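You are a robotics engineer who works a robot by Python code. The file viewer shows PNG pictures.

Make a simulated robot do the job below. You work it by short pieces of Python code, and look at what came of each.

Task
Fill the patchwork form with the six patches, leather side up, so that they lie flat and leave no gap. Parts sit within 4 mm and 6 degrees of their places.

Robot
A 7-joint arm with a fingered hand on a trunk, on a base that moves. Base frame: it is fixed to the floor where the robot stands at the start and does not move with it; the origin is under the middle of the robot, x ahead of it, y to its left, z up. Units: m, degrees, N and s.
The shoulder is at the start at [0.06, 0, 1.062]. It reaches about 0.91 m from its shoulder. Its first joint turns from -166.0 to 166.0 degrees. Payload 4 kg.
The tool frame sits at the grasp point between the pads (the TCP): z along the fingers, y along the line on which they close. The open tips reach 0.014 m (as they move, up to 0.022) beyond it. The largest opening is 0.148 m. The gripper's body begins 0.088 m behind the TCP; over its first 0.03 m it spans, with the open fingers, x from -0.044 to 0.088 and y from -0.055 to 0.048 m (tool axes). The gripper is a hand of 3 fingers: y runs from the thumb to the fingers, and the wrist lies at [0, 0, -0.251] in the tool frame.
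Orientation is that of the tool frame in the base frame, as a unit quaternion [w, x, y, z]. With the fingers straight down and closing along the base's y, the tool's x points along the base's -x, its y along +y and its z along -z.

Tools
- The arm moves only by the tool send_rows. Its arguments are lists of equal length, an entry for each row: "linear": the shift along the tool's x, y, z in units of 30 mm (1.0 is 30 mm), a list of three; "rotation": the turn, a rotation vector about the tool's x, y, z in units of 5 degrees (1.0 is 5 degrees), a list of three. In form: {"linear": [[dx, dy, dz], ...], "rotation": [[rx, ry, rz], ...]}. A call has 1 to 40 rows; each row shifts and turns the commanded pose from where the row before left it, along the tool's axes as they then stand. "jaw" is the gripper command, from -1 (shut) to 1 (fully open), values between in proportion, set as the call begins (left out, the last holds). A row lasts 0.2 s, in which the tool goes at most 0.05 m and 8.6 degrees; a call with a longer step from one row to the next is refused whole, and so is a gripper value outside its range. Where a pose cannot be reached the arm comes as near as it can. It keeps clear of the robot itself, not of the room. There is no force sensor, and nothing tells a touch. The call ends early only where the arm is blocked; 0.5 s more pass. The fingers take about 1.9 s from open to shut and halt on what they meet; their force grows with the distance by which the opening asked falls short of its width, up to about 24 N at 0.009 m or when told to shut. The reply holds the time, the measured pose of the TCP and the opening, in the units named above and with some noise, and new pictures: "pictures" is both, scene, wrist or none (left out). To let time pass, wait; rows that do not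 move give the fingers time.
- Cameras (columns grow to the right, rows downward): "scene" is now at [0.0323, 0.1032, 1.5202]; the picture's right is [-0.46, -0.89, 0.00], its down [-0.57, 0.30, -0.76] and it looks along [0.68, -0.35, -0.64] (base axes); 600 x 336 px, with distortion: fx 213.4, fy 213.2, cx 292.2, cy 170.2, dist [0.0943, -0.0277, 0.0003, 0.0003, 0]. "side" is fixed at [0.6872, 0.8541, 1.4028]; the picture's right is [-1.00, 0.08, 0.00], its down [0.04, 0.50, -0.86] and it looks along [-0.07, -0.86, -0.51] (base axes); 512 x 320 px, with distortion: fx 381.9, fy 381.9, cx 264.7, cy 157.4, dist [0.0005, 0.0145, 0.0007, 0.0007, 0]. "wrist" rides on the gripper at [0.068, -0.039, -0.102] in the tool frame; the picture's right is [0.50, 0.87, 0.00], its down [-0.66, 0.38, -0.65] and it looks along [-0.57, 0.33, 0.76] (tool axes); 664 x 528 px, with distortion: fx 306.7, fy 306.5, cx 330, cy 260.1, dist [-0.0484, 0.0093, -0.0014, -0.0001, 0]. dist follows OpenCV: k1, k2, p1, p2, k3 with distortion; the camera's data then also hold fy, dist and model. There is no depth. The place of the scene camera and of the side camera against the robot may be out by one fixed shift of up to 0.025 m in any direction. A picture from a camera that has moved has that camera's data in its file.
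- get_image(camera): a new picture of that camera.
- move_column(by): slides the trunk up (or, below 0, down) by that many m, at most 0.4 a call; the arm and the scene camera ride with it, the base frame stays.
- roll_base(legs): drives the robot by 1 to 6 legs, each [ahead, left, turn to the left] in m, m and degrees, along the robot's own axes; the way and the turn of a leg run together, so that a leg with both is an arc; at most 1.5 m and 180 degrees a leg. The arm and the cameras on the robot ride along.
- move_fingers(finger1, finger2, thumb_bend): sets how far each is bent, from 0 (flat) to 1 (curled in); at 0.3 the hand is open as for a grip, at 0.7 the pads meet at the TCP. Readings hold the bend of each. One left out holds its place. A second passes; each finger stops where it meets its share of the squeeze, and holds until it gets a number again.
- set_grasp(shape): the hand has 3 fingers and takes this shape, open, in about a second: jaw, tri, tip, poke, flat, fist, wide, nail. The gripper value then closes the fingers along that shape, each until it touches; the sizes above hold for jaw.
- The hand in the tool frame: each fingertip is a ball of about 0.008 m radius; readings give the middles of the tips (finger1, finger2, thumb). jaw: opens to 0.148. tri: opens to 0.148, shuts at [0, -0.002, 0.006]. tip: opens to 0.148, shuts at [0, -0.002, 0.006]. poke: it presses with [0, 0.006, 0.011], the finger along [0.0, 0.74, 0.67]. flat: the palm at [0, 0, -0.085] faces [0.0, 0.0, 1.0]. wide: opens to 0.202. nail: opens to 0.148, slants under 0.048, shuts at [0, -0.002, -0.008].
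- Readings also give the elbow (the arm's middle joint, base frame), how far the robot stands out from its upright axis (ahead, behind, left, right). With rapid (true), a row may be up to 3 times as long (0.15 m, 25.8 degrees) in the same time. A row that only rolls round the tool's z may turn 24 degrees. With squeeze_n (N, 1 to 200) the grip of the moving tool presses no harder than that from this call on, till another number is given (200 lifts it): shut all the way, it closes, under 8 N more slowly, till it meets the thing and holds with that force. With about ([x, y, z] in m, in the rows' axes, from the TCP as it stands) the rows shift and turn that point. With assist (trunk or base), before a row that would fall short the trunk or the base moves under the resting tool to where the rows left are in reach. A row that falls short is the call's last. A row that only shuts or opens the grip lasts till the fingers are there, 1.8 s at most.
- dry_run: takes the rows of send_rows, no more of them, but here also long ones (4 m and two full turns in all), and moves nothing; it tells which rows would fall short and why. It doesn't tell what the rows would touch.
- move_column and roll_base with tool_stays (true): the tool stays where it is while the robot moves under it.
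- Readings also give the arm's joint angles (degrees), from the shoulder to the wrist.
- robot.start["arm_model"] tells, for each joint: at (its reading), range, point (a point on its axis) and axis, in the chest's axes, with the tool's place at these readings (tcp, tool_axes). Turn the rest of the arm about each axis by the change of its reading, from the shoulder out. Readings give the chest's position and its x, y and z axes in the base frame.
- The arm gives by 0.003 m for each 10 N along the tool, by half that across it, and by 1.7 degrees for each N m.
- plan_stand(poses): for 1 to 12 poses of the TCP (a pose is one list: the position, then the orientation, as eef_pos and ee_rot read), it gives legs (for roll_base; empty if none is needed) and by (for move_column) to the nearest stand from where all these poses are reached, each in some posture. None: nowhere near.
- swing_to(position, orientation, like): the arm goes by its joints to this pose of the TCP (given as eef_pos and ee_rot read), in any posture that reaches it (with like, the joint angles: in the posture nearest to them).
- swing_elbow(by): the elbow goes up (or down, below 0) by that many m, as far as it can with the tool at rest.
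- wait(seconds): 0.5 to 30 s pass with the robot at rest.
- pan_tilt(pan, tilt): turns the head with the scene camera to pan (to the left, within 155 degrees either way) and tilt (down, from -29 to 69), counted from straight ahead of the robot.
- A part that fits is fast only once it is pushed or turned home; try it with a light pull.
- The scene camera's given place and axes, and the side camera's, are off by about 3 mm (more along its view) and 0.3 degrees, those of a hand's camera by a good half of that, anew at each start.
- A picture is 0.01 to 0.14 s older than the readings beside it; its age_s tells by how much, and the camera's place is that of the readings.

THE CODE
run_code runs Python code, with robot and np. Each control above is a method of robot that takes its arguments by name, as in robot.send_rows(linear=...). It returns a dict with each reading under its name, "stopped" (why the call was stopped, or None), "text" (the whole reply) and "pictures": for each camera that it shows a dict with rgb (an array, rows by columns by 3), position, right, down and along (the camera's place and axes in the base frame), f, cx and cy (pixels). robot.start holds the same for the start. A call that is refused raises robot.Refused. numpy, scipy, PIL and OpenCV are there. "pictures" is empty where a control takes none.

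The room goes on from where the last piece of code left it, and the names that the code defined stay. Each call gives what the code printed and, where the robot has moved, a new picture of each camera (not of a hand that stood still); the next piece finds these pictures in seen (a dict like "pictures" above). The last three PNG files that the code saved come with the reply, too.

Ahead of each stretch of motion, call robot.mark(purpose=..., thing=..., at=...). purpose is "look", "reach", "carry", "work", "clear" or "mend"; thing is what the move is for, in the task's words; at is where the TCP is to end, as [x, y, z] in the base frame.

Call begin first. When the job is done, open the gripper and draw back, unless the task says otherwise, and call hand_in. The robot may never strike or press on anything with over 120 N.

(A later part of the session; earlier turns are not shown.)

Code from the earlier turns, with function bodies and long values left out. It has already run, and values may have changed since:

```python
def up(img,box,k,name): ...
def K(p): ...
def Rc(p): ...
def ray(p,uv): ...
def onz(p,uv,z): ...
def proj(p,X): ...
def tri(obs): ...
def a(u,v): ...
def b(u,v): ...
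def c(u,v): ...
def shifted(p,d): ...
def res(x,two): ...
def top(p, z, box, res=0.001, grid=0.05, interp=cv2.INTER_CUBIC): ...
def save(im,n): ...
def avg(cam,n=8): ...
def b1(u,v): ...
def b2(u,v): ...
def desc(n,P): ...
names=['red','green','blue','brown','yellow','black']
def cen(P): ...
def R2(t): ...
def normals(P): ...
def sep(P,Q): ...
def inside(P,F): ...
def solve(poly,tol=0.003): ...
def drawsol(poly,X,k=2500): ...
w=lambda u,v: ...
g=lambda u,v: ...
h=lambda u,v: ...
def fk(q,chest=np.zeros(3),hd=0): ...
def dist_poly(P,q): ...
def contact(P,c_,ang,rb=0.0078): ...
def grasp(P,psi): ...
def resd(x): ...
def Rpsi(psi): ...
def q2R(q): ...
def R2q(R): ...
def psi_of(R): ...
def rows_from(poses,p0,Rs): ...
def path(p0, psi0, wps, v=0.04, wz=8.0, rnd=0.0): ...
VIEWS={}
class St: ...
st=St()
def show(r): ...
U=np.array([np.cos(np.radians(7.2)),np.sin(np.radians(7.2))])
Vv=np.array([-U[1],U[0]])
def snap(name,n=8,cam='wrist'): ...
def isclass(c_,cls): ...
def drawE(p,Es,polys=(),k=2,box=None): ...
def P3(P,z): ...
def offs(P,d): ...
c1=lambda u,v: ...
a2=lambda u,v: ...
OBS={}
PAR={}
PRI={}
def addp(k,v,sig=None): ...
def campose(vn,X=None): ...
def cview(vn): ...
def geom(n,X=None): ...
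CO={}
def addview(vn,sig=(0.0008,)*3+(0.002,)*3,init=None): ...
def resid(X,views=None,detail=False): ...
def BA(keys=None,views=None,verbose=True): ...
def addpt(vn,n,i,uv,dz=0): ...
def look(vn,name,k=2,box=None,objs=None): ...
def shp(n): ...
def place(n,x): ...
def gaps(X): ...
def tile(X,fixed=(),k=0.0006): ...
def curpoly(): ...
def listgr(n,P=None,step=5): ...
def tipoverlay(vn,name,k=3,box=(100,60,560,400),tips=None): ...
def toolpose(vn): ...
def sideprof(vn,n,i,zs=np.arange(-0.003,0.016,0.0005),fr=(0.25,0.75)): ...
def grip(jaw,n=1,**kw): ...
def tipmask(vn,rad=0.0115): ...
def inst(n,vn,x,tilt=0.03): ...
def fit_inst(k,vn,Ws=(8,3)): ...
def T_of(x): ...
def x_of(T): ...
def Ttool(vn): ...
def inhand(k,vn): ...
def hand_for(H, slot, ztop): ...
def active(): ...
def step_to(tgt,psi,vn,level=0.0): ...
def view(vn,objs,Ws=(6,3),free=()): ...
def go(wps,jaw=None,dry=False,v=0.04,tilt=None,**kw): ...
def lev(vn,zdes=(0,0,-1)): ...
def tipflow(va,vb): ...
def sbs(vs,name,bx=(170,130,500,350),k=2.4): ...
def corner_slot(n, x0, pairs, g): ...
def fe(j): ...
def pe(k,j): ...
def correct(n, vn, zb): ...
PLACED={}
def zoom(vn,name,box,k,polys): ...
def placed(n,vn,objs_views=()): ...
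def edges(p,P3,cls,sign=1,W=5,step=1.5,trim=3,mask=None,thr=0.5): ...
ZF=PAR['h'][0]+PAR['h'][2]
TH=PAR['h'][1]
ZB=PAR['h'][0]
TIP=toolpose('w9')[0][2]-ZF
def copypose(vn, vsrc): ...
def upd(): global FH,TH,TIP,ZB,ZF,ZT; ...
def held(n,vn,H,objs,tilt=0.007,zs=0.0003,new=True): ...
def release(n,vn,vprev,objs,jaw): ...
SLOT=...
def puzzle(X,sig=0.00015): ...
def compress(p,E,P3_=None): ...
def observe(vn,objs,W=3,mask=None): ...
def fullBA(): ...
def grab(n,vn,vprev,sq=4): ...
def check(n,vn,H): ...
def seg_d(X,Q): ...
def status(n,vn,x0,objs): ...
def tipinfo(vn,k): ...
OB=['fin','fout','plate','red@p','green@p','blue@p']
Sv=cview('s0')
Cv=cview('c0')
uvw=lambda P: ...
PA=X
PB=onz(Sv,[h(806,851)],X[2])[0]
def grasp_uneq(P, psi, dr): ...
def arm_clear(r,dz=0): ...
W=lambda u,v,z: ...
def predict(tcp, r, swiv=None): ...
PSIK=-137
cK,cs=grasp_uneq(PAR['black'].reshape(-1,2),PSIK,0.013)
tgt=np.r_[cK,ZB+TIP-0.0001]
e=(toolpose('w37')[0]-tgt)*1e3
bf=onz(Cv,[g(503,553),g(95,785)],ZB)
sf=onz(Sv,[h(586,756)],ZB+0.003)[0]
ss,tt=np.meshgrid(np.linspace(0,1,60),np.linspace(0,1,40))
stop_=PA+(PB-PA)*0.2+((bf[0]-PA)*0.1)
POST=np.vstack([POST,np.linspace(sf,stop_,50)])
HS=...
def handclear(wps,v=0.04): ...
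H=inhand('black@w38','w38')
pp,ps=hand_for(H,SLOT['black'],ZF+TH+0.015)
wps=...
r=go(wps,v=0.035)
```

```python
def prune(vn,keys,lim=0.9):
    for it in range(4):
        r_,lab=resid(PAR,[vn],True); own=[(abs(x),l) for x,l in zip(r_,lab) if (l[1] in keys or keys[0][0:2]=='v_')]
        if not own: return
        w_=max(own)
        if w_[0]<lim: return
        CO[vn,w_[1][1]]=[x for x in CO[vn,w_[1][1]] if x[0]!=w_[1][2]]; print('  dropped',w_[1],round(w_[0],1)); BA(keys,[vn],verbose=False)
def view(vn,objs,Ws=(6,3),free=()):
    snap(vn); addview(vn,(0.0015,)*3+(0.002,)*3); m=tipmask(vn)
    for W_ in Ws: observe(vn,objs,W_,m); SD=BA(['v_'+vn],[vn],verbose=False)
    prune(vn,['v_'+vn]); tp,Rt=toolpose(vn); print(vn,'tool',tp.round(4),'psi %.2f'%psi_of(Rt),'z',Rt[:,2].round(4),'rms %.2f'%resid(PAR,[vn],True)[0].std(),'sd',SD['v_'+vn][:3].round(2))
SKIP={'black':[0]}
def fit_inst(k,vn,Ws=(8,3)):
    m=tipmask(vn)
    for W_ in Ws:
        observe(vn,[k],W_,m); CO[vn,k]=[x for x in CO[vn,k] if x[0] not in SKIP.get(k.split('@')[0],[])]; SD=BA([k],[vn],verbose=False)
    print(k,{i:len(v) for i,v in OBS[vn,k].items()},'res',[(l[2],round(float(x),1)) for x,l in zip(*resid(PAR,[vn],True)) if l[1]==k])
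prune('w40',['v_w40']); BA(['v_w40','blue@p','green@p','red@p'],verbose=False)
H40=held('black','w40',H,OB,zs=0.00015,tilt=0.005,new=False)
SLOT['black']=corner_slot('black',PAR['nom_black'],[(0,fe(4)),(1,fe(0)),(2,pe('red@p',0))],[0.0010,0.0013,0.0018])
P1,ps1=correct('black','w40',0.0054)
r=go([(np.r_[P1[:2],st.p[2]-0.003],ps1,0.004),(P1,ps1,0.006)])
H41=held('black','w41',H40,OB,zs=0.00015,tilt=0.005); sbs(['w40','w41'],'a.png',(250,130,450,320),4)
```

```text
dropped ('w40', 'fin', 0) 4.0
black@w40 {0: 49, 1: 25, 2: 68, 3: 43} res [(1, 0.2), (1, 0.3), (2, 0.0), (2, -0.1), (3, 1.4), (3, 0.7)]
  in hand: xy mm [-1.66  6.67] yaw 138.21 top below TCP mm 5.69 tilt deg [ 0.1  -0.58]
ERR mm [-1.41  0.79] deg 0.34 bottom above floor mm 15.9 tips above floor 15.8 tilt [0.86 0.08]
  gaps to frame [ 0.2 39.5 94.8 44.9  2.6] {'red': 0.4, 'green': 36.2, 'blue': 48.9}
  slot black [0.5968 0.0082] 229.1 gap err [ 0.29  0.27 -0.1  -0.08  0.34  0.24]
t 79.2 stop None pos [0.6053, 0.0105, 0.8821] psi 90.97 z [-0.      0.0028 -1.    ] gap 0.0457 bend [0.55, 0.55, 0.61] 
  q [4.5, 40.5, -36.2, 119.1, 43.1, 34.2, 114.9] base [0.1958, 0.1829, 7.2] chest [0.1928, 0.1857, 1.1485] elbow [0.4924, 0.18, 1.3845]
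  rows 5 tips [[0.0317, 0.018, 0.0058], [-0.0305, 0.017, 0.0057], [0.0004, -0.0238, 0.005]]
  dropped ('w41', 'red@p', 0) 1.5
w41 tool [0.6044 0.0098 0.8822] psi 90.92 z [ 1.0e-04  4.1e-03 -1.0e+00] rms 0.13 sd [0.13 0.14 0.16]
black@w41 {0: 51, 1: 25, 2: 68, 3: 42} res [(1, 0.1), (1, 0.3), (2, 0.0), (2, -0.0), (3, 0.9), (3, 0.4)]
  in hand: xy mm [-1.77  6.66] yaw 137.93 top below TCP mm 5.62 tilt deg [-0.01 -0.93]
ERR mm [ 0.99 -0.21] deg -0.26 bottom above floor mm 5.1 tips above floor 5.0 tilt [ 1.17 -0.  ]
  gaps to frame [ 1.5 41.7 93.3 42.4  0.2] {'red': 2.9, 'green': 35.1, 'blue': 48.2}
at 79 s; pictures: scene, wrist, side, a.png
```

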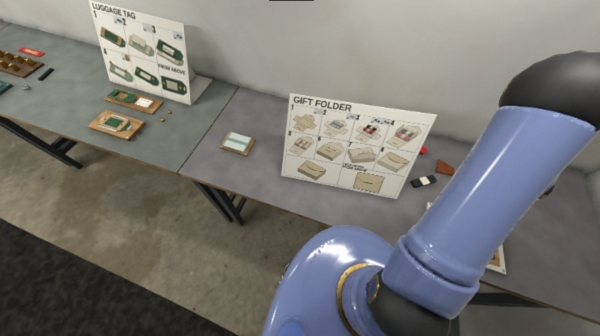

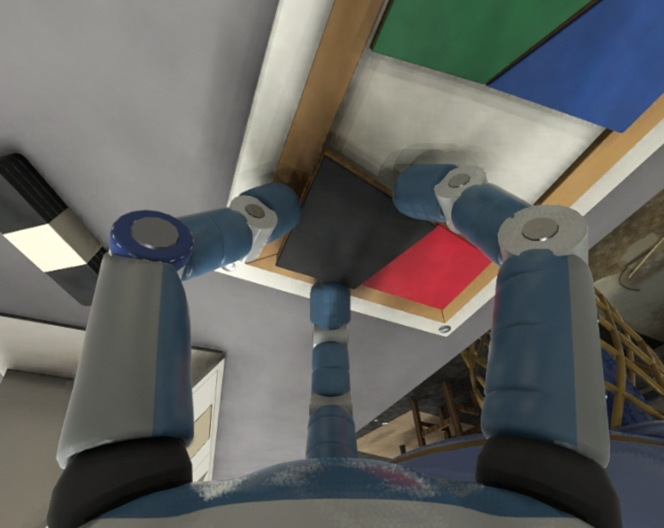

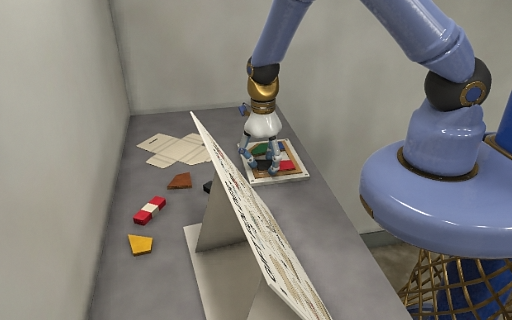

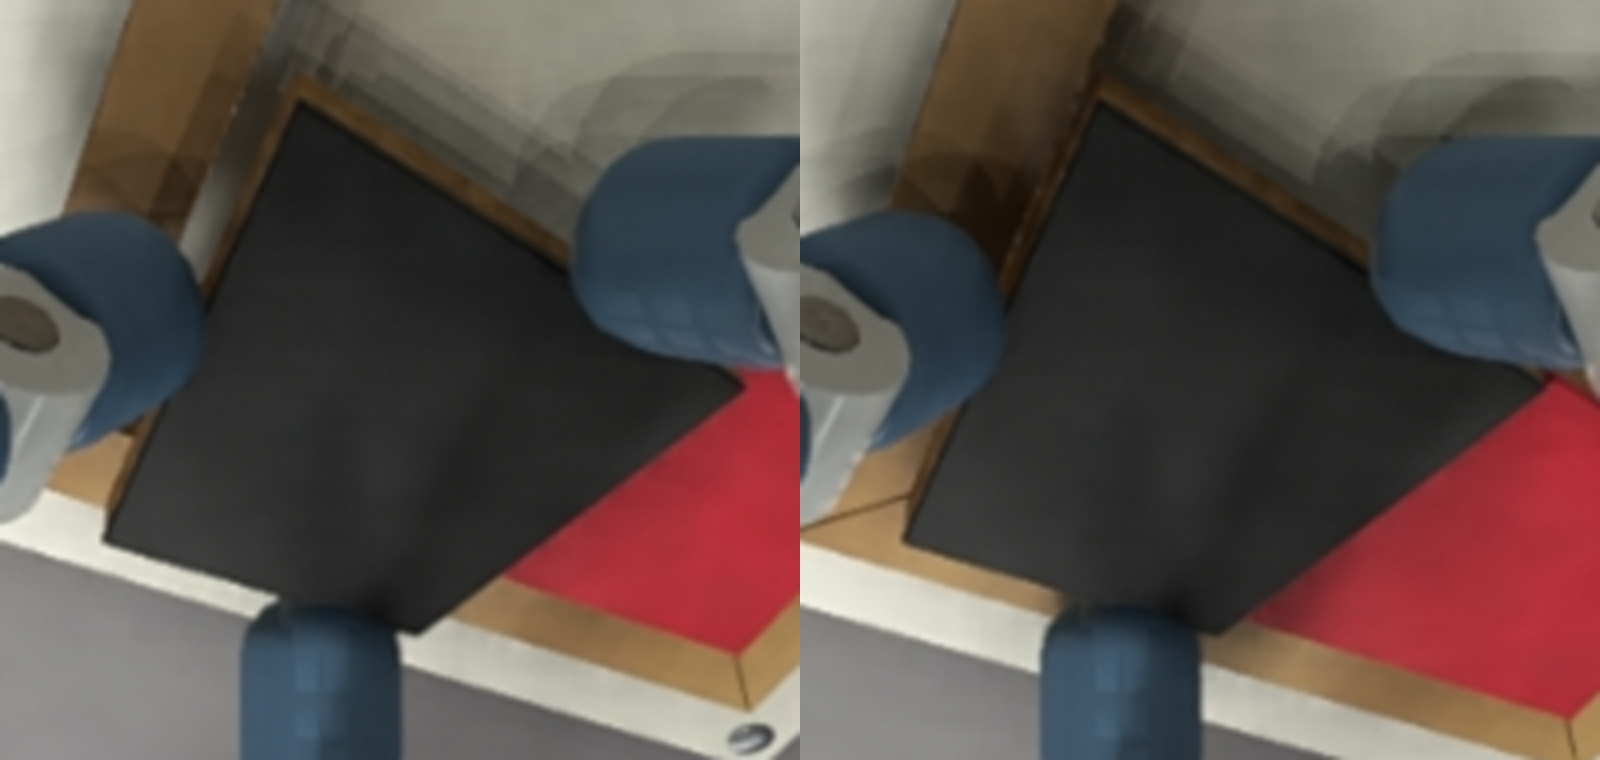

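```python
r=go([(st.p+[-0.0010,0.0,-0.0002],st.psi)],v=0.01)
H42=held('black','w42',H41,OB,zs=0.00015,tilt=0.005)
if st.g[[0,4,5]].min()>0.0008:
    ok=release('black','w43','w42',OB,-0.08); look('w43','a.png',4,(200,80,480,340))
```

```text
t 80.3 stop None pos [0.6043, 0.01, 0.8807] psi 90.97 z [-0.      0.0028 -1.    ] gap 0.0446 bend [0.55, 0.55, 0.61] 
  q [4.6, 40.4, -36.1, 119.4, 43.2, 34.0, 114.7] base [0.1958, 0.1829, 7.2] chest [0.1928, 0.1858, 1.1485] elbow [0.4957, 0.1796, 1.3886]
  rows 3 tips [[0.033, 0.0183, 0.0058], [-0.0309, 0.0183, 0.0063], [-0.0003, -0.0233, 0.0067]]
  dropped ('w42', 'red@p', 0) 3.5
  dropped ('w42', 'fin', 4) 0.9
w42 tool [0.6031 0.0102 0.8817] psi 90.87 z [ 8.0e-04  4.2e-03 -1.0e+00] rms 0.19 sd [0.13 0.15 0.16]
black@w42 {0: 52, 1: 27, 2: 68, 3: 49} res [(1, -0.1), (1, -0.0), (2, -0.0), (2, 0.1), (3, -0.0), (3, -0.5)]
  in hand: xy mm [-1.77  6.81] yaw 137.27 top below TCP mm 5.65 tilt deg [ 0.02 -0.83]
ERR mm [-0.46  0.17] deg -0.97 bottom above floor mm 4.7 tips above floor 4.5 tilt [ 1.07 -0.01]
  gaps to frame [ 0.7 40.1 93.6 43.8  1.2] {'red': 1.1, 'green': 35.0, 'blue': 48.5}
at 80 s; pictures: scene, wrist, side
```

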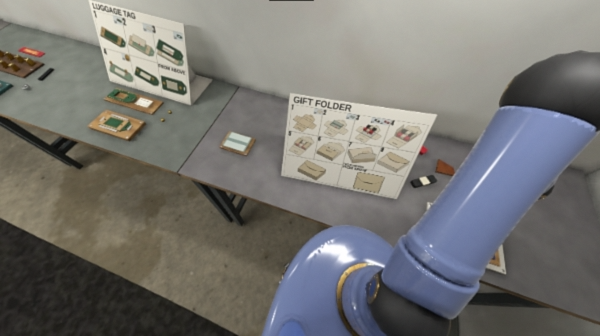

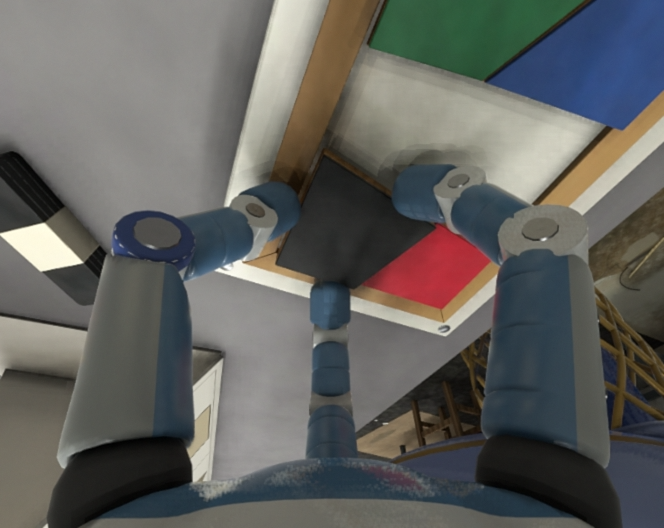

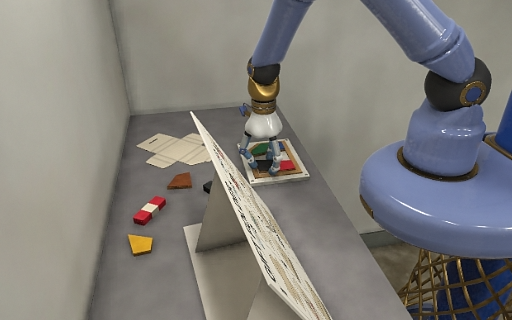

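```python
def sbs2(vs,name,bx,k,gam=0.6,ov=None):
    ims=[]
    for v in vs:
        q=dict(cview(v)); q['rgb']=(255*(q['f32']/255)**gam).clip(0,255).astype(np.uint8)
        ims.append(drawE(q,[OBS[v,ov+'@'+v]] if ov else [],[],k,bx))
    save(np.hstack(ims),name)
sbs2(['w41','w42'],'a.png',(260,135,450,305),4,ov='black')
for i in (1,2,3):
    a5,a6=OBS['w41','black@w41'][i],OBS['w42','black@w42'][i]; m=a5.mean(0); d=np.linalg.svd(a5-m)[2][0]; n=np.array([d[1],-d[0]]); n*=np.sign(n@(m-[345,225]))
    t=(a6-m)@d; e=(a6-m)@n; print(i,'outward shift px',np.polyval(np.polyfit(t,e,1),[t.min(),t.max()]).round(2),m.round(0),d.round(2))
print(tipflow('w41','w42'))
```

```text
1 outward shift px [-0.91 -0.29] [295. 272.] [0.96 0.28]
2 outward shift px [-0.06  0.78] [392. 260.] [ 0.8 -0.6]
3 outward shift px [-1.42 -0.1 ] [356. 177.] [-0.84 -0.54]
[[-0.5199999809265137, 0.25], [-0.05000000074505806, -0.009999999776482582], [0.5400000214576721, -0.6000000238418579]]
at 80 s; pictures: a.png
```

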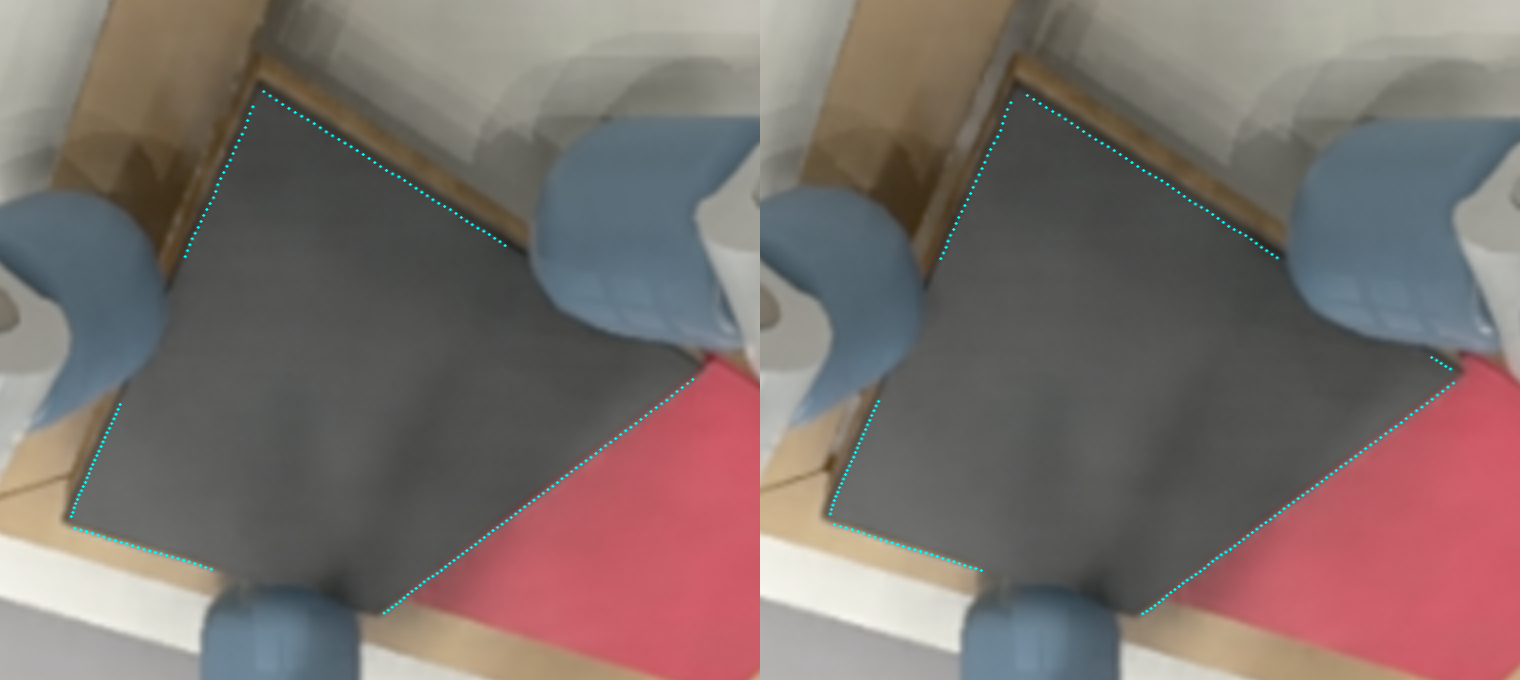

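```python
ok=release('black','w43','w42',OB,-0.08); look('w43','a.png',4,(200,80,480,340))
```

```text
t 81.8 stop None pos [0.6046, 0.0095, 0.8806] psi 90.97 z [-0.      0.0028 -1.    ] gap 0.071 bend [0.51, 0.49, 0.52] 
  q [4.6, 40.5, -36.1, 119.3, 43.2, 34.1, 114.7] base [0.1958, 0.1829, 7.2] chest [0.1928, 0.1857, 1.1485] elbow [0.494, 0.1814, 1.3837]
  tips [[0.0373, 0.0222, 0.0061], [-0.0403, 0.0233, 0.0053], [-0.0008, -0.0419, 0.0059]]
  dropped ('w43', 'fin', 4) 1.1
  dropped ('w43', 'red@p', 0) 1.0
w43 tool [0.6033 0.0098 0.8815] psi 90.88 z [ 7.0e-04  4.2e-03 -1.0e+00] rms 0.15 sd [0.13 0.15 0.16]
black@w43 {0: 75, 1: 51, 2: 33, 3: 77} res [(1, 0.0), (1, -0.0), (2, -0.0), (2, 0.0), (3, 0.0), (3, -0.1)]
landed shift mm [-1.56  0.22] deg 0.26 top above flat mm -0.44 tilt [ 0.55 -0.46]
at 82 s; pictures: scene, wrist, side, a.png
```

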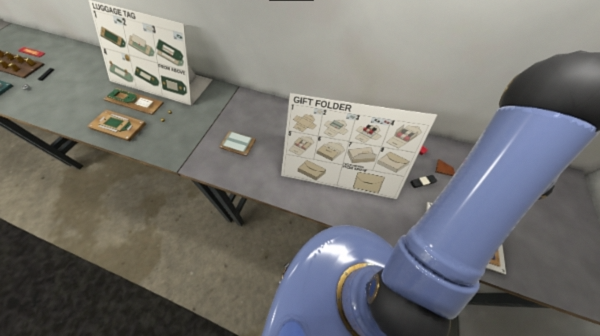

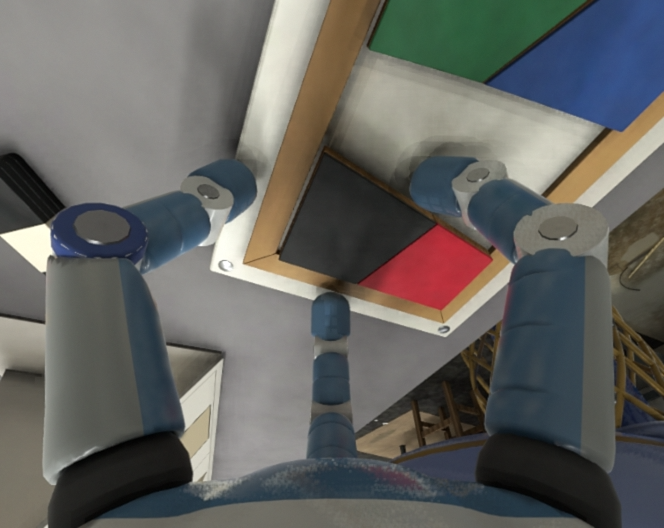

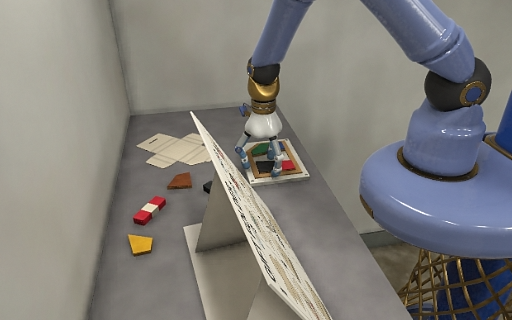

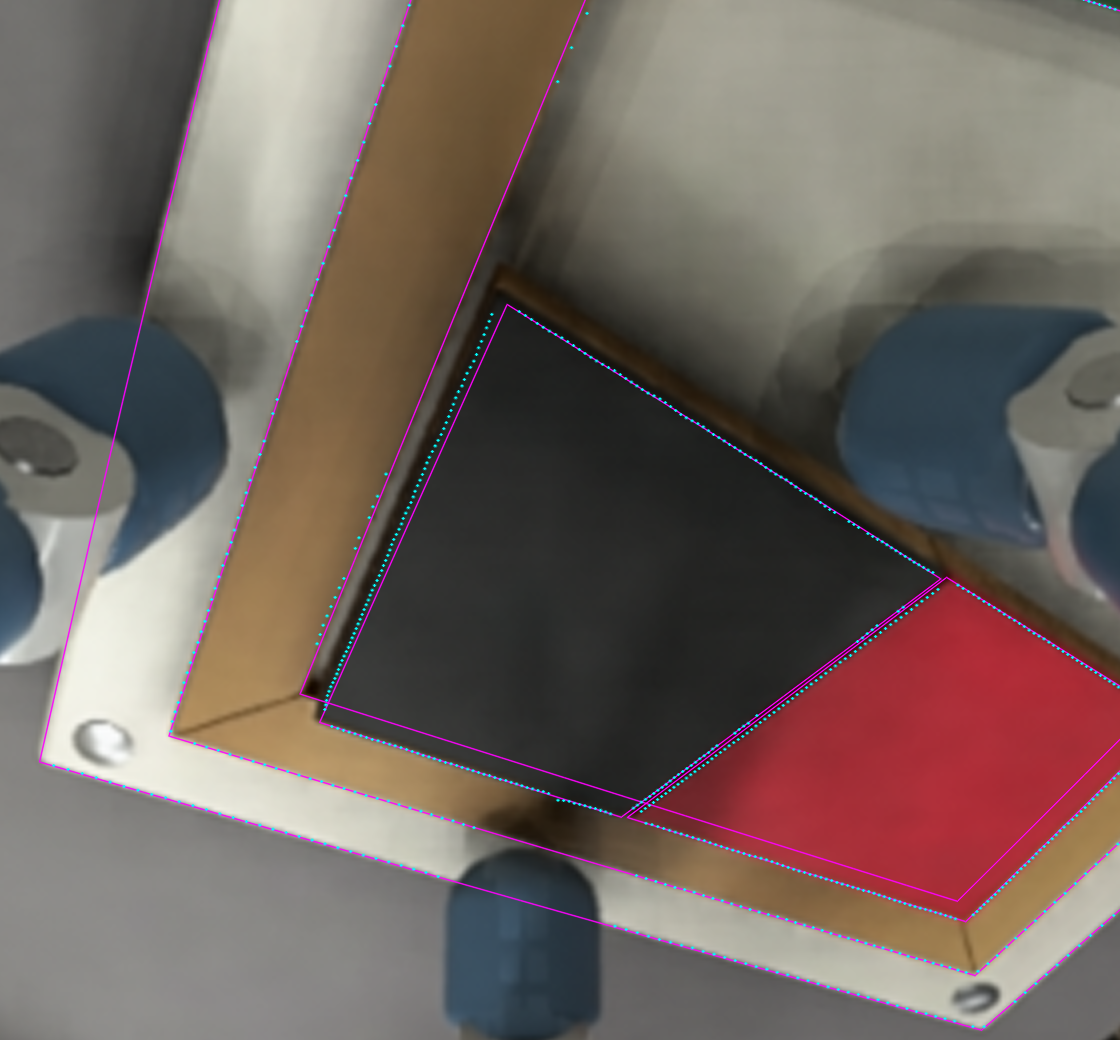

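```python
placed('black','w43'); OB=['fin','fout','plate','red@p','green@p','blue@p','black@p']
# red may have been touched: keep only the newest view for it
for (v,n) in list(CO):
    if n=='red@p' and v!='w43': CO[v,n]=[]
BA(['v_w43','red@p','black@p'],['w43'])
for n in PLACED: SLOT[n]=PAR[PLACED[n]].copy(); print(n,'off nominal mm',((SLOT[n][:2]-PAR['nom_'+n][:2])*1e3).round(1),((np.degrees(SLOT[n][2]-PAR['nom_'+n][2])+180)%360-180).round(1))
for n in('yellow','brown'): SLOT[n]=PAR['nom_'+n].copy()
SLOT=tile(SLOT,fixed=list(PLACED)); print({k:round(float(v)*1e3,1) for k,v in gaps(SLOT).items()}); save(drawsol(curpoly(),[SLOT[n] for n in names],5000),'b.png')
listgr('yellow',step=3)
q=cview('w37'); save(top(q,ZB+0.02,(0.8,0.98,0.12,0.32),0.00025,0.02),'a.png')
print('wall line',uvw(onz(q,[[612,10],[603,120],[598,190]],ZB)))
```

```text
rms px 0.15 big []
placed black [ 0.59516992  0.0084244  -2.28973762] gaps to frame [ 0.7 39.2 94.1 44.7  2.7] {'red@p': np.float64(0.3), 'green@p': np.float64(35.6), 'blue@p': np.float64(48.5)}
rms px 0.13 big []
red off nominal mm [-0.9  0.5] -0.1
green off nominal mm [-0.4 -0.7] 0.9
blue off nominal mm [-1.  -0.6] -0.3
black off nominal mm [-1.4  0.6] -0.3
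{('red', 'f0'): 0.8, ('red', 'f1'): 0.7, ('red', 'brown'): 1.5, ('red', 'black'): 0.6, ('green', 'f2'): 0.3, ('green', 'f3'): 1.1, ('green', 'f4'): 2.1, ('green', 'blue'): 1.5, ('green', 'yellow'): 1.4, ('blue', 'f1'): 0.4, ('blue', 'f2'): 1.0, ('blue', 'brown'): 1.7, ('blue', 'yellow'): 1.9, ('brown', 'f1'): 1.1, ('brown', 'yellow'): 1.3, ('brown', 'black'): 1.9, ('yellow', 'f4'): 1.5, ('yellow', 'black'): 1.5, ('black', 'f0'): 0.7, ('black', 'f4'): 2.7}
   0 [-5.6  3.2] r 28.8 mis [33, -8, -16] corner [3, 14, 19] edge [1, 3, 2]
   3 [-4.9  2.4] r 28.7 mis [30, -11, -19] corner [5, 13, 21] edge [1, 3, 2]
   6 [-4.2  1.6] r 28.6 mis [27, -14, -22] corner [7, 13, 24] edge [1, 3, 2]
   9 [-3.5  0.9] r 28.6 mis [24, -17, -25] corner [9, 12, 26] edge [1, 3, 2]
   12 [-2.7  0.1] r 28.8 mis [21, -20, -28] corner [11, 12, 26] edge [1, 3, 2]
   15 [-2.  -0.7] r 28.9 mis [18, -23, -31] corner [14, 11, 24] edge [1, 3, 2]
   18 [-1.3 -1.6] r 29.2 mis [15, -26, -34] corner [16, 11, 21] edge [1, 3, 2]
   21 [-0.5 -2.4] r 29.6 mis [12, -29, -37] corner [17, 10, 19] edge [1, 3, 2]
   24 [ 0.3 -3.2] r 30.0 mis [9, -32, -40] corner [14, 10, 17] edge [1, 3, 2]
   27 [ 1.1 -4.1] r 30.6 mis [6, -35, -43] corner [12, 9, 14] edge [1, 3, 2]
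   30 [ 1.9 -5. ] r 31.2 mis [3, -38, -46] corner [9, 9, 11] edge [1, 3, 2]
   33 [ 2.8 -6. ] r 32.0 mis [0, -41, -49] corner [7, 8, 8] edge [1, 3, 2]
   36 [ 3.8 -7. ] r 32.9 mis [-3, -44, -52] corner [4, 8, 5] edge [1, 3, 2]
   81 [-2.3  2.1] r 30.0 mis [23, -9, 31] corner [3, 13, 25] edge [2, 0, 3]
   84 [-3.   2.6] r 29.6 mis [20, -12, 28] corner [4, 11, 28] edge [2, 0, 3]
   87 [-3.7  3. ] r 29.4 mis [17, -15, 25] corner [4, 9, 30] edge [2, 0, 3]
   90 [-4.3  3.5] r 29.2 mis [14, -18, 22] corner [5, 7, 29] edge [2, 0, 3]
   93 [-5.   3.9] r 29.1 mis [11, -21, 19] corner [6, 5, 27] edge [2, 0, 3]
   96 [-5.7  4.4] r 29.1 mis [8, -24, 16] corner [7, 3, 24] edge [2, 0, 3]
wall line [[0.972 0.275 0.851]
 [0.973 0.24  0.851]
 [0.974 0.208 0.851]]
at 82 s; pictures: b.png, a.png
```

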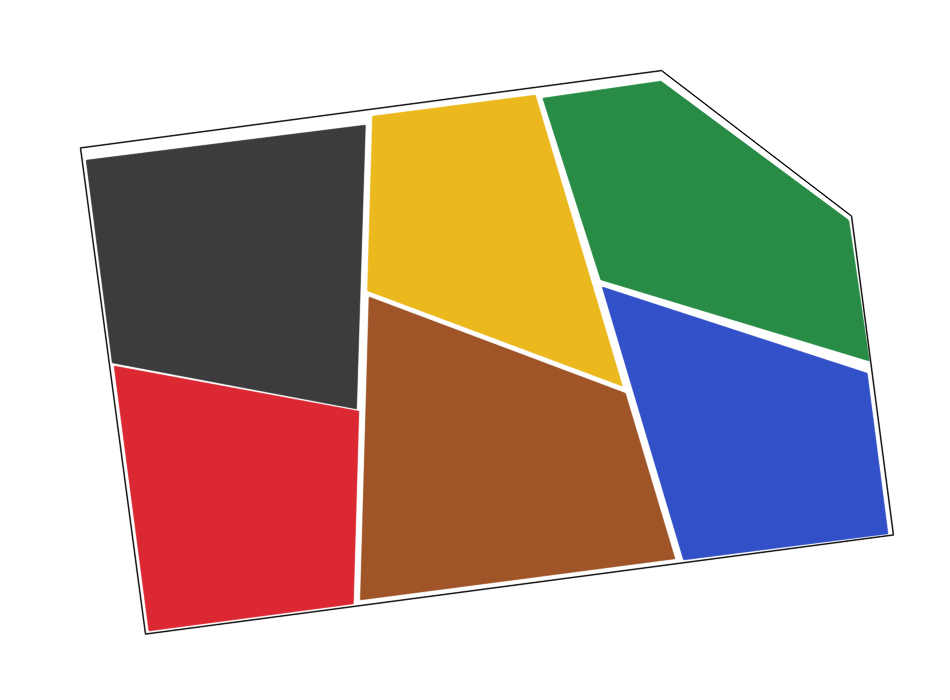

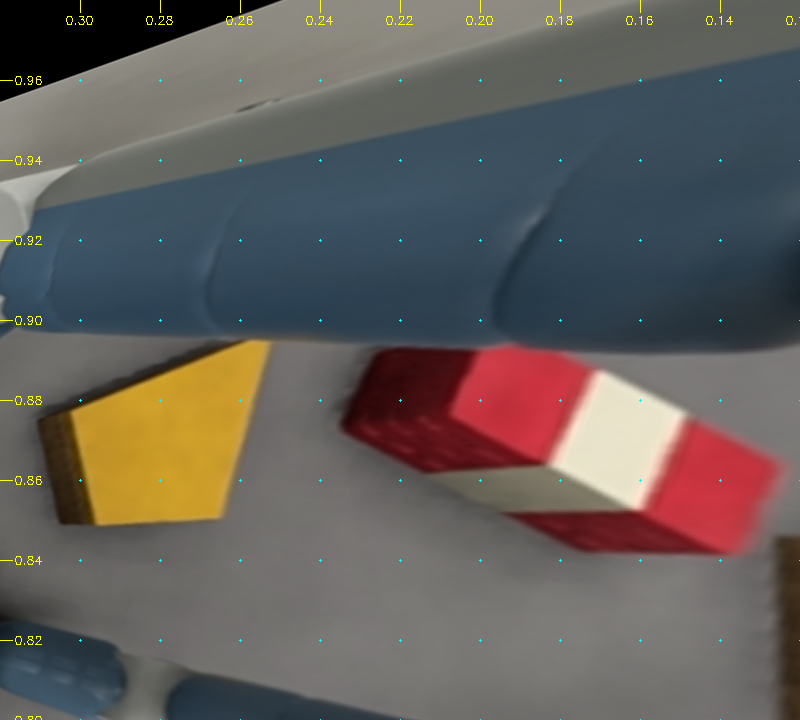

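```python
PSIY=-108; cY,cs,_=grasp(PAR['yellow'].reshape(-1,2),PSIY); print(cY,uvw(np.r_[cY,0]),[(round(k[0]*1e3,1),round(k[1]),round(k[2]*1e3),k[3]) for k in cs])
uY,vY=cY@U,cY@Vv
wps=[(st.p+[0,0,0.022],st.psi,0.015),(W(0.64,-0.065,0.925),st.psi+30),(W(0.80,-0.06,0.935),-140),(W(0.875,0.03,0.935),PSIY),(W(uY-0.004,vY-0.015,0.92),PSIY),(np.r_[cY,0.889],PSIY,0.02)]
a_,b_=handclear(wps); rr=go(wps,dry=True)
if 'every row is in reach' in rr['text'] and a_>0.03 and b_>0.012:
    robot.mark(purpose="reach",thing="yellow patch",at=[float(cY[0]),float(cY[1]),0.866])
    r=go(wps,jaw=-0.29); print(arm_clear(r),predict(np.r_[cY,0.8657],r))
    view('w44',['yellow'],(7,3)); look('w44','a.png',2)
```

```text
[0.87002175 0.26148935] [[0.896 0.15  0.   ]] [(28.8, -20, 12, 3), (28.8, -28, 26, 2), (28.8, 21, 11, 1)]
poster [0.112 0.115 0.118 0.121 0.123 0.125 0.118 0.111 0.105 0.101 0.097 0.094
 0.093 0.092 0.093 0.095 0.098 0.102 0.103 0.096 0.089 0.088 0.087 0.081
 0.078 0.062 0.056 0.053 0.053] 
wall [0.299 0.299 0.294 0.285 0.27  0.251 0.232 0.214 0.197 0.182 0.168 0.156
 0.146 0.137 0.13  0.124 0.12  0.115 0.101 0.086 0.069 0.054 0.041 0.031
 0.025 0.02  0.016 0.014 0.014] 
forearm [0.194 0.197 0.198 0.194 0.19  0.185 0.179 0.173 0.166 0.16  0.154 0.148
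 0.144 0.139 0.135 0.132 0.129 0.126 0.122 0.111 0.098 0.088 0.08  0.073
 0.07  0.066 0.056 0.047 0.044]
29 every row is in reach
fingertips at the last pose, as now bent (base frame): [[0.903, 0.291, 0.882], [0.88, 0.217, 0.882], [0.831, 0.276, 0.882]]
t 88.1 stop None pos [0.8711, 0.2617, 0.8871] psi -108.23 z [ 0.004  -0.0021 -1.    ] gap 0.0537 bend [0.56, 0.56, 0.55] 
  q [-1.0, 64.6, -3.7, 54.0, 3.6, 61.3, 23.0] base [0.1958, 0.1829, 7.2] chest [0.1928, 0.1858, 1.1485] elbow [0.5711, 0.2381, 1.2608]
  rows 29 tips [[0.0288, 0.0158, 0.006], [-0.0298, 0.0169, 0.006], [0.0003, -0.0333, 0.0058]]
(np.float64(0.05004859123650421), np.float64(28.496285909633073)) (3, np.float64(0.034))
w44 tool [0.8705 0.2614 0.8873] psi -108.21 z [ 0.0042 -0.0023 -1.    ] rms 0.14 sd [0.29 0.33 0.37]
at 88 s; pictures: scene, wrist, side, a.png
```

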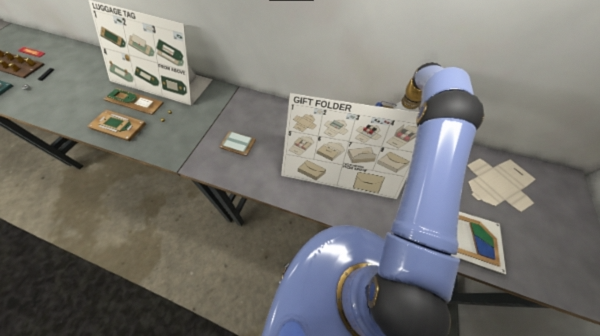

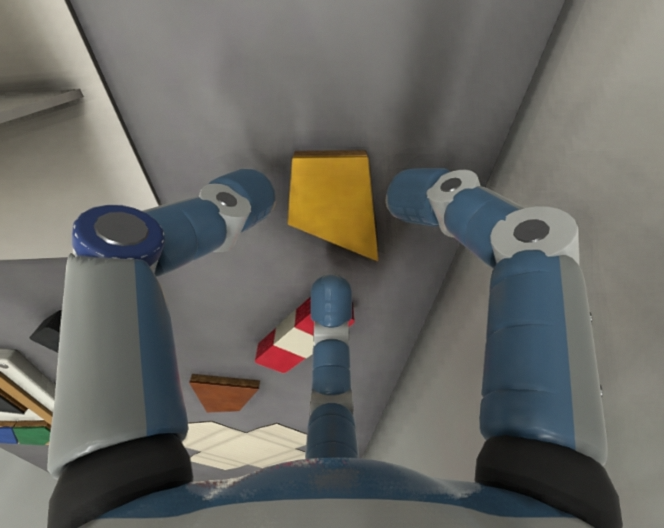

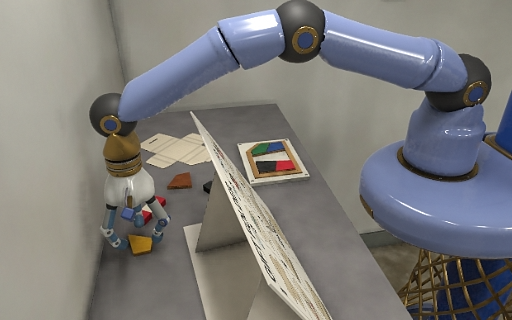

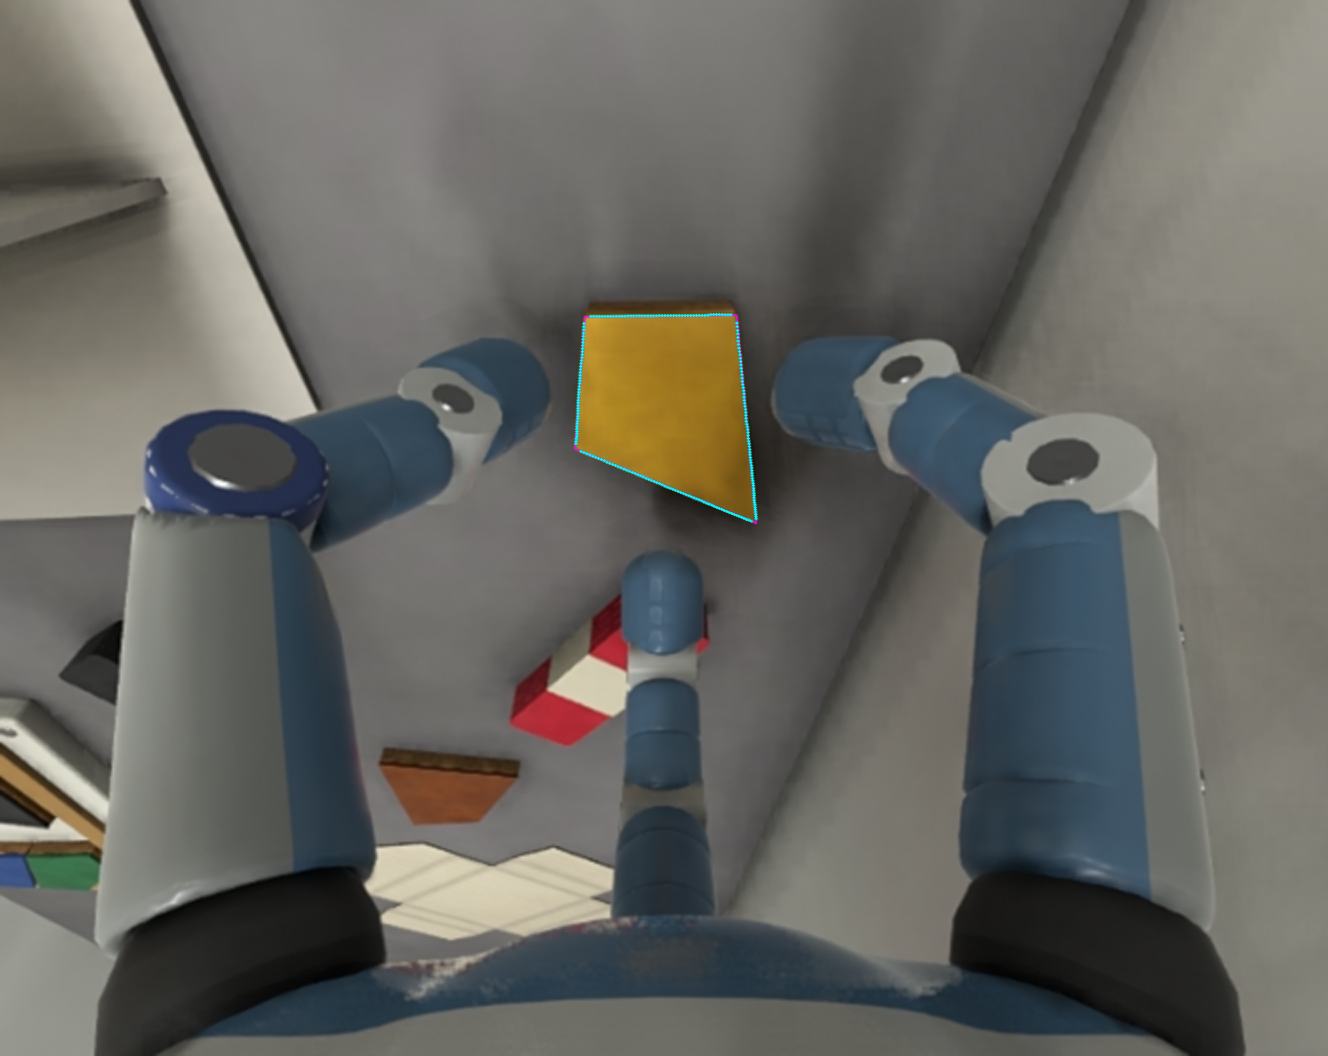

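```python
tgt=np.r_[cY,ZB+TIP+0.0002]
r=go([step_to(tgt,PSIY,'w44')],v=0.014,tilt=lev('w44')*0.7+st.tilt*0.3); print(arm_clear(r))
view('w45',['yellow','brown'],(4,3)); e=(toolpose('w45')[0]-tgt)*1e3; print('err',e.round(2),tipflow('w44','w45'))
if abs(e[2])<0.9 and np.linalg.norm(e[:2])<1.8 and not r['stopped']:
    H=grab('yellow','w46','w45'); PRI['yellow@w46'][1][3]=0.0001; fit_inst('yellow@w46','w46',(3,)); H=inhand('yellow@w46','w46'); CO['w46','yellow@w46']=[]
    robot.mark(purpose="carry",thing="yellow patch",at=[float(SLOT['yellow'][0]),float(SLOT['yellow'][1]),0.886])
    r=go([(st.p+[0,0,0.010],st.psi,0.008),(st.p+np.r_[-0.006*U,0.034],st.psi,0.02)])
    check('yellow','w47',H); sbs(['w46','w47'],'a.png',(240,130,440,320),4)
```

```text
t 89.2 stop None pos [0.8713, 0.2639, 0.8664] psi -107.73 z [ 0.0025  0.0068 -1.    ] gap 0.0537 bend [0.56, 0.56, 0.55] 
  q [-0.6, 66.8, -3.3, 53.4, 3.9, 59.9, 22.3] base [0.1958, 0.1829, 7.2] chest [0.1929, 0.1858, 1.1485] elbow [0.5749, 0.2359, 1.2485]
  rows 4 tips [[0.0288, 0.0158, 0.006], [-0.0298, 0.0169, 0.006], [0.0003, -0.0333, 0.0058]]
(np.float64(0.034358375281633165), np.float64(30.114543007947688))
w45 tool [0.8701 0.2613 0.8667] psi -107.73 z [-7.0e-04  4.8e-03 -1.0e+00] rms 0.22 sd [0.23 0.19 0.3 ]
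err [ 0.08 -0.15  0.78] [[-0.0, -0.019999999552965164], [-0.3400000035762787, 0.17000000178813934], [-0.05999999865889549, -0.03999999910593033]]
t 90.3 stop None pos [0.8713, 0.2639, 0.8668] psi -107.73 z [ 0.0025  0.0068 -1.    ] gap 0.0403 bend [0.59, 0.59, 0.59] 
  q [-0.6, 66.7, -3.3, 53.4, 3.9, 59.9, 22.2] base [0.1958, 0.1829, 7.2] chest [0.1929, 0.1858, 1.1485] elbow [0.5749, 0.2359, 1.2485]
  tips [[0.0246, 0.0139, 0.006], [-0.0247, 0.014, 0.0053], [-0.0004, -0.0277, 0.0057]]
yellow@w46 {0: 57, 1: 16, 2: 36, 3: 26} res [(0, 0.1), (0, 0.2), (1, -0.2), (1, 0.1), (2, -0.0), (2, 0.1), (3, -0.1), (3, 0.1)]
moved [-0.7  0.6 20.7  0.  -0.8 -0.9]
  in hand: xy mm [-1.22  1.67] yaw 108.91 top below TCP mm 6.77 tilt deg [ 0.18 -0.28]
yellow@w46 {0: 56, 1: 16, 2: 36, 3: 26} res [(0, 0.1), (0, 0.2), (1, -0.2), (1, 0.1), (2, -0.0), (2, 0.1), (3, -0.1), (3, 0.1)]
  in hand: xy mm [-1.22  1.67] yaw 108.91 top below TCP mm 6.77 tilt deg [ 0.18 -0.28]
t 91.8 stop None pos [0.8654, 0.2609, 0.9002] psi -107.73 z [-5.6e-03  9.0e-04 -1.0e+00] gap 0.0409 bend [0.59, 0.59, 0.59] 
  q [-0.8, 62.2, -3.5, 56.2, 3.7, 61.9, 22.3] base [0.1958, 0.1829, 7.2] chest [0.1929, 0.1857, 1.1485] elbow [0.5635, 0.2336, 1.2736]
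  rows 5 tips [[0.0246, 0.0139, 0.006], [-0.0247, 0.014, 0.0053], [-0.0004, -0.0277, 0.0057]]
yellow@w47 {0: 57, 1: 15, 2: 43, 3: 41} res [(0, 0.7), (0, 0.7), (1, -0.2), (1, -0.2), (2, 0.1), (2, -0.0), (3, -0.2), (3, 0.0)]
  in hand: xy mm [-1.29  1.81] yaw 109.03 top below TCP mm 7.14 tilt deg [ 0.46 -0.49]
at 92 s; pictures: scene, wrist, side, a.png
```

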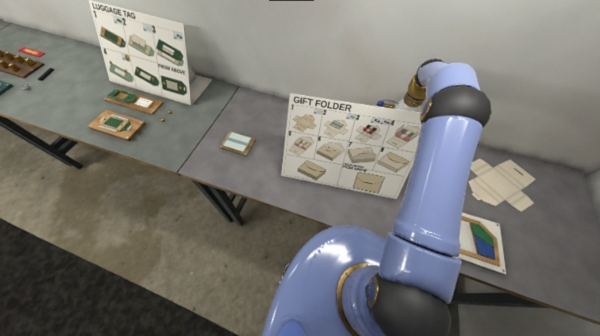

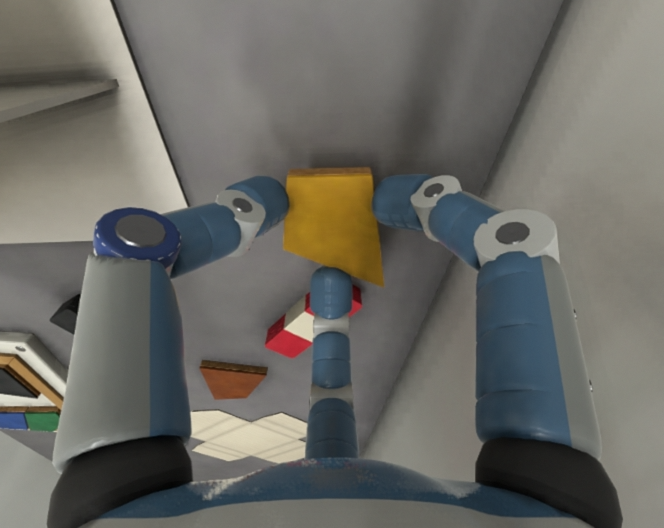

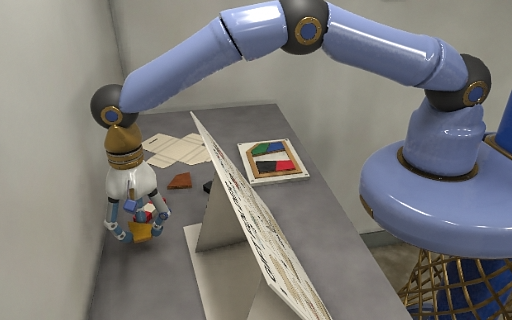

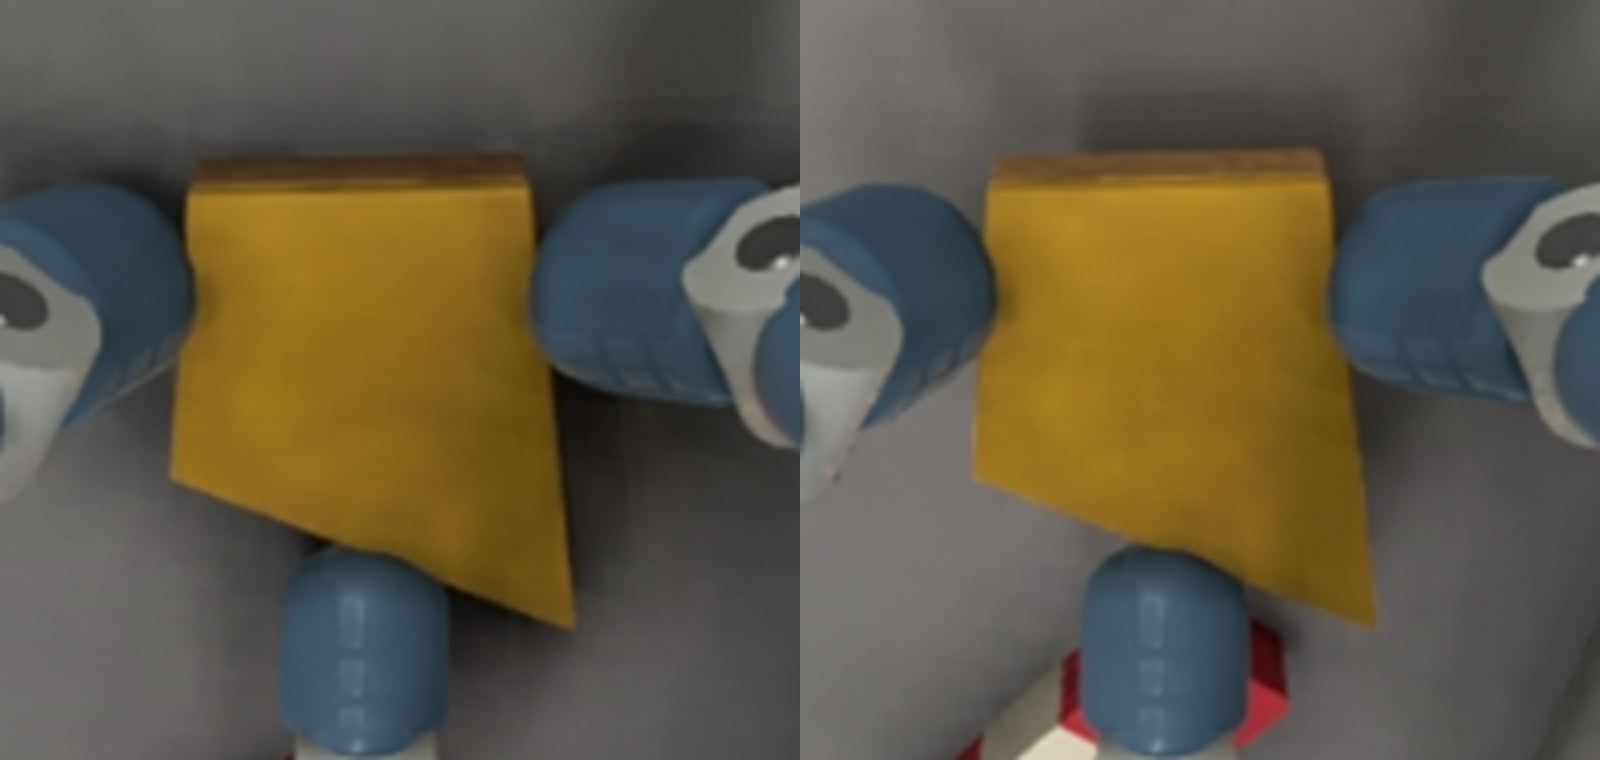

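```python
def creep(n,va,vb,ctr=(330,215)):
    for i in OBS[va,n+'@'+va]:
        if i not in OBS[vb,n+'@'+vb]: continue
        a5,a6=OBS[va,n+'@'+va][i],OBS[vb,n+'@'+vb][i]; m=a5.mean(0); d=np.linalg.svd(a5-m)[2][0]; nn=np.array([d[1],-d[0]]); nn*=np.sign(nn@(m-ctr))
        t=(a6-m)@d; e=(a6-m)@nn; print('  ',i,'outward px',np.polyval(np.polyfit(t,e,1),[t.min(),t.max()]).round(2),m.round(0))
    print('   tips',tipflow(va,vb))
for a_ in[('yellow','w46','w47'),('red','w5','w6'),('red','w11','w12'),('green','w18','w19')]:
    print(a_); creep(*a_)
for v in('w46','w47'):
    f=VIEWS[v]['f32']; pr=((f[160:180,305:355,0]-f[160:180,305:355,2])).mean(1); print(v,pr.round(0))
```

```text
('yellow', 'w46', 'w47')
   0 outward px [1.14 1.31] [328. 178.]
   1 outward px [-0.75 -0.07] [283. 235.]
   2 outward px [-0.53 -0.39] [324. 265.]
   3 outward px [0.41 0.07] [381. 261.]
   tips [[-0.1599999964237213, -0.23999999463558197], [0.12999999523162842, -0.33000001311302185], [0.36000001430511475, 0.11999999731779099]]
('red', 'w5', 'w6')
   0 outward px [0.38 2.67] [338. 176.]
   1 outward px [-0.84 -0.39] [283. 206.]
   2 outward px [-0.5  -0.11] [292. 263.]
   3 outward px [-0.08  0.28] [372. 252.]
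   tips [[0.10999999940395355, 0.1899999976158142], [-0.029999999329447746, 0.009999999776482582], [0.7300000190734863, 0.28999999165534973]]
('red', 'w11', 'w12')
   0 outward px [-0.65 -1.12] [384. 213.]
   1 outward px [0.03 0.18] [326. 181.]
   2 outward px [0.39 0.24] [291. 254.]
   3 outward px [-0.47 -0.16] [367. 263.]
   tips [[-0.27000001072883606, -0.0], [-1.0, -0.15000000596046448], [0.25, -0.07999999821186066]]
('green', 'w18', 'w19')
   0 outward px [0.71 0.19] [291. 219.]
   1 outward px [ 0.34 -0.15] [347. 275.]
   2 outward px [-0.52 -0.58] [398. 276.]
   3 outward px [ 1.37 -0.27] [380. 218.]
   4 outward px [0.4  0.16] [317. 173.]
   tips [[-0.17000000178813934, -0.3400000035762787], [-0.38999998569488525, 0.30000001192092896], [-0.8399999737739563, -0.07999999821186066]]
w46 [  3.   3.   2.   2.   2.   2.   3.   7.  15.  26.  34.  39.  43.  47.
  55.  67.  83. 100. 116. 125.]
w47 [  8.   8.   9.   9.   9.  11.  16.  28.  44.  57.  62.  64.  67.  74.
  87. 105. 121. 132. 136. 136.]
at 92 s; pictures: none, as the robot has not moved
```

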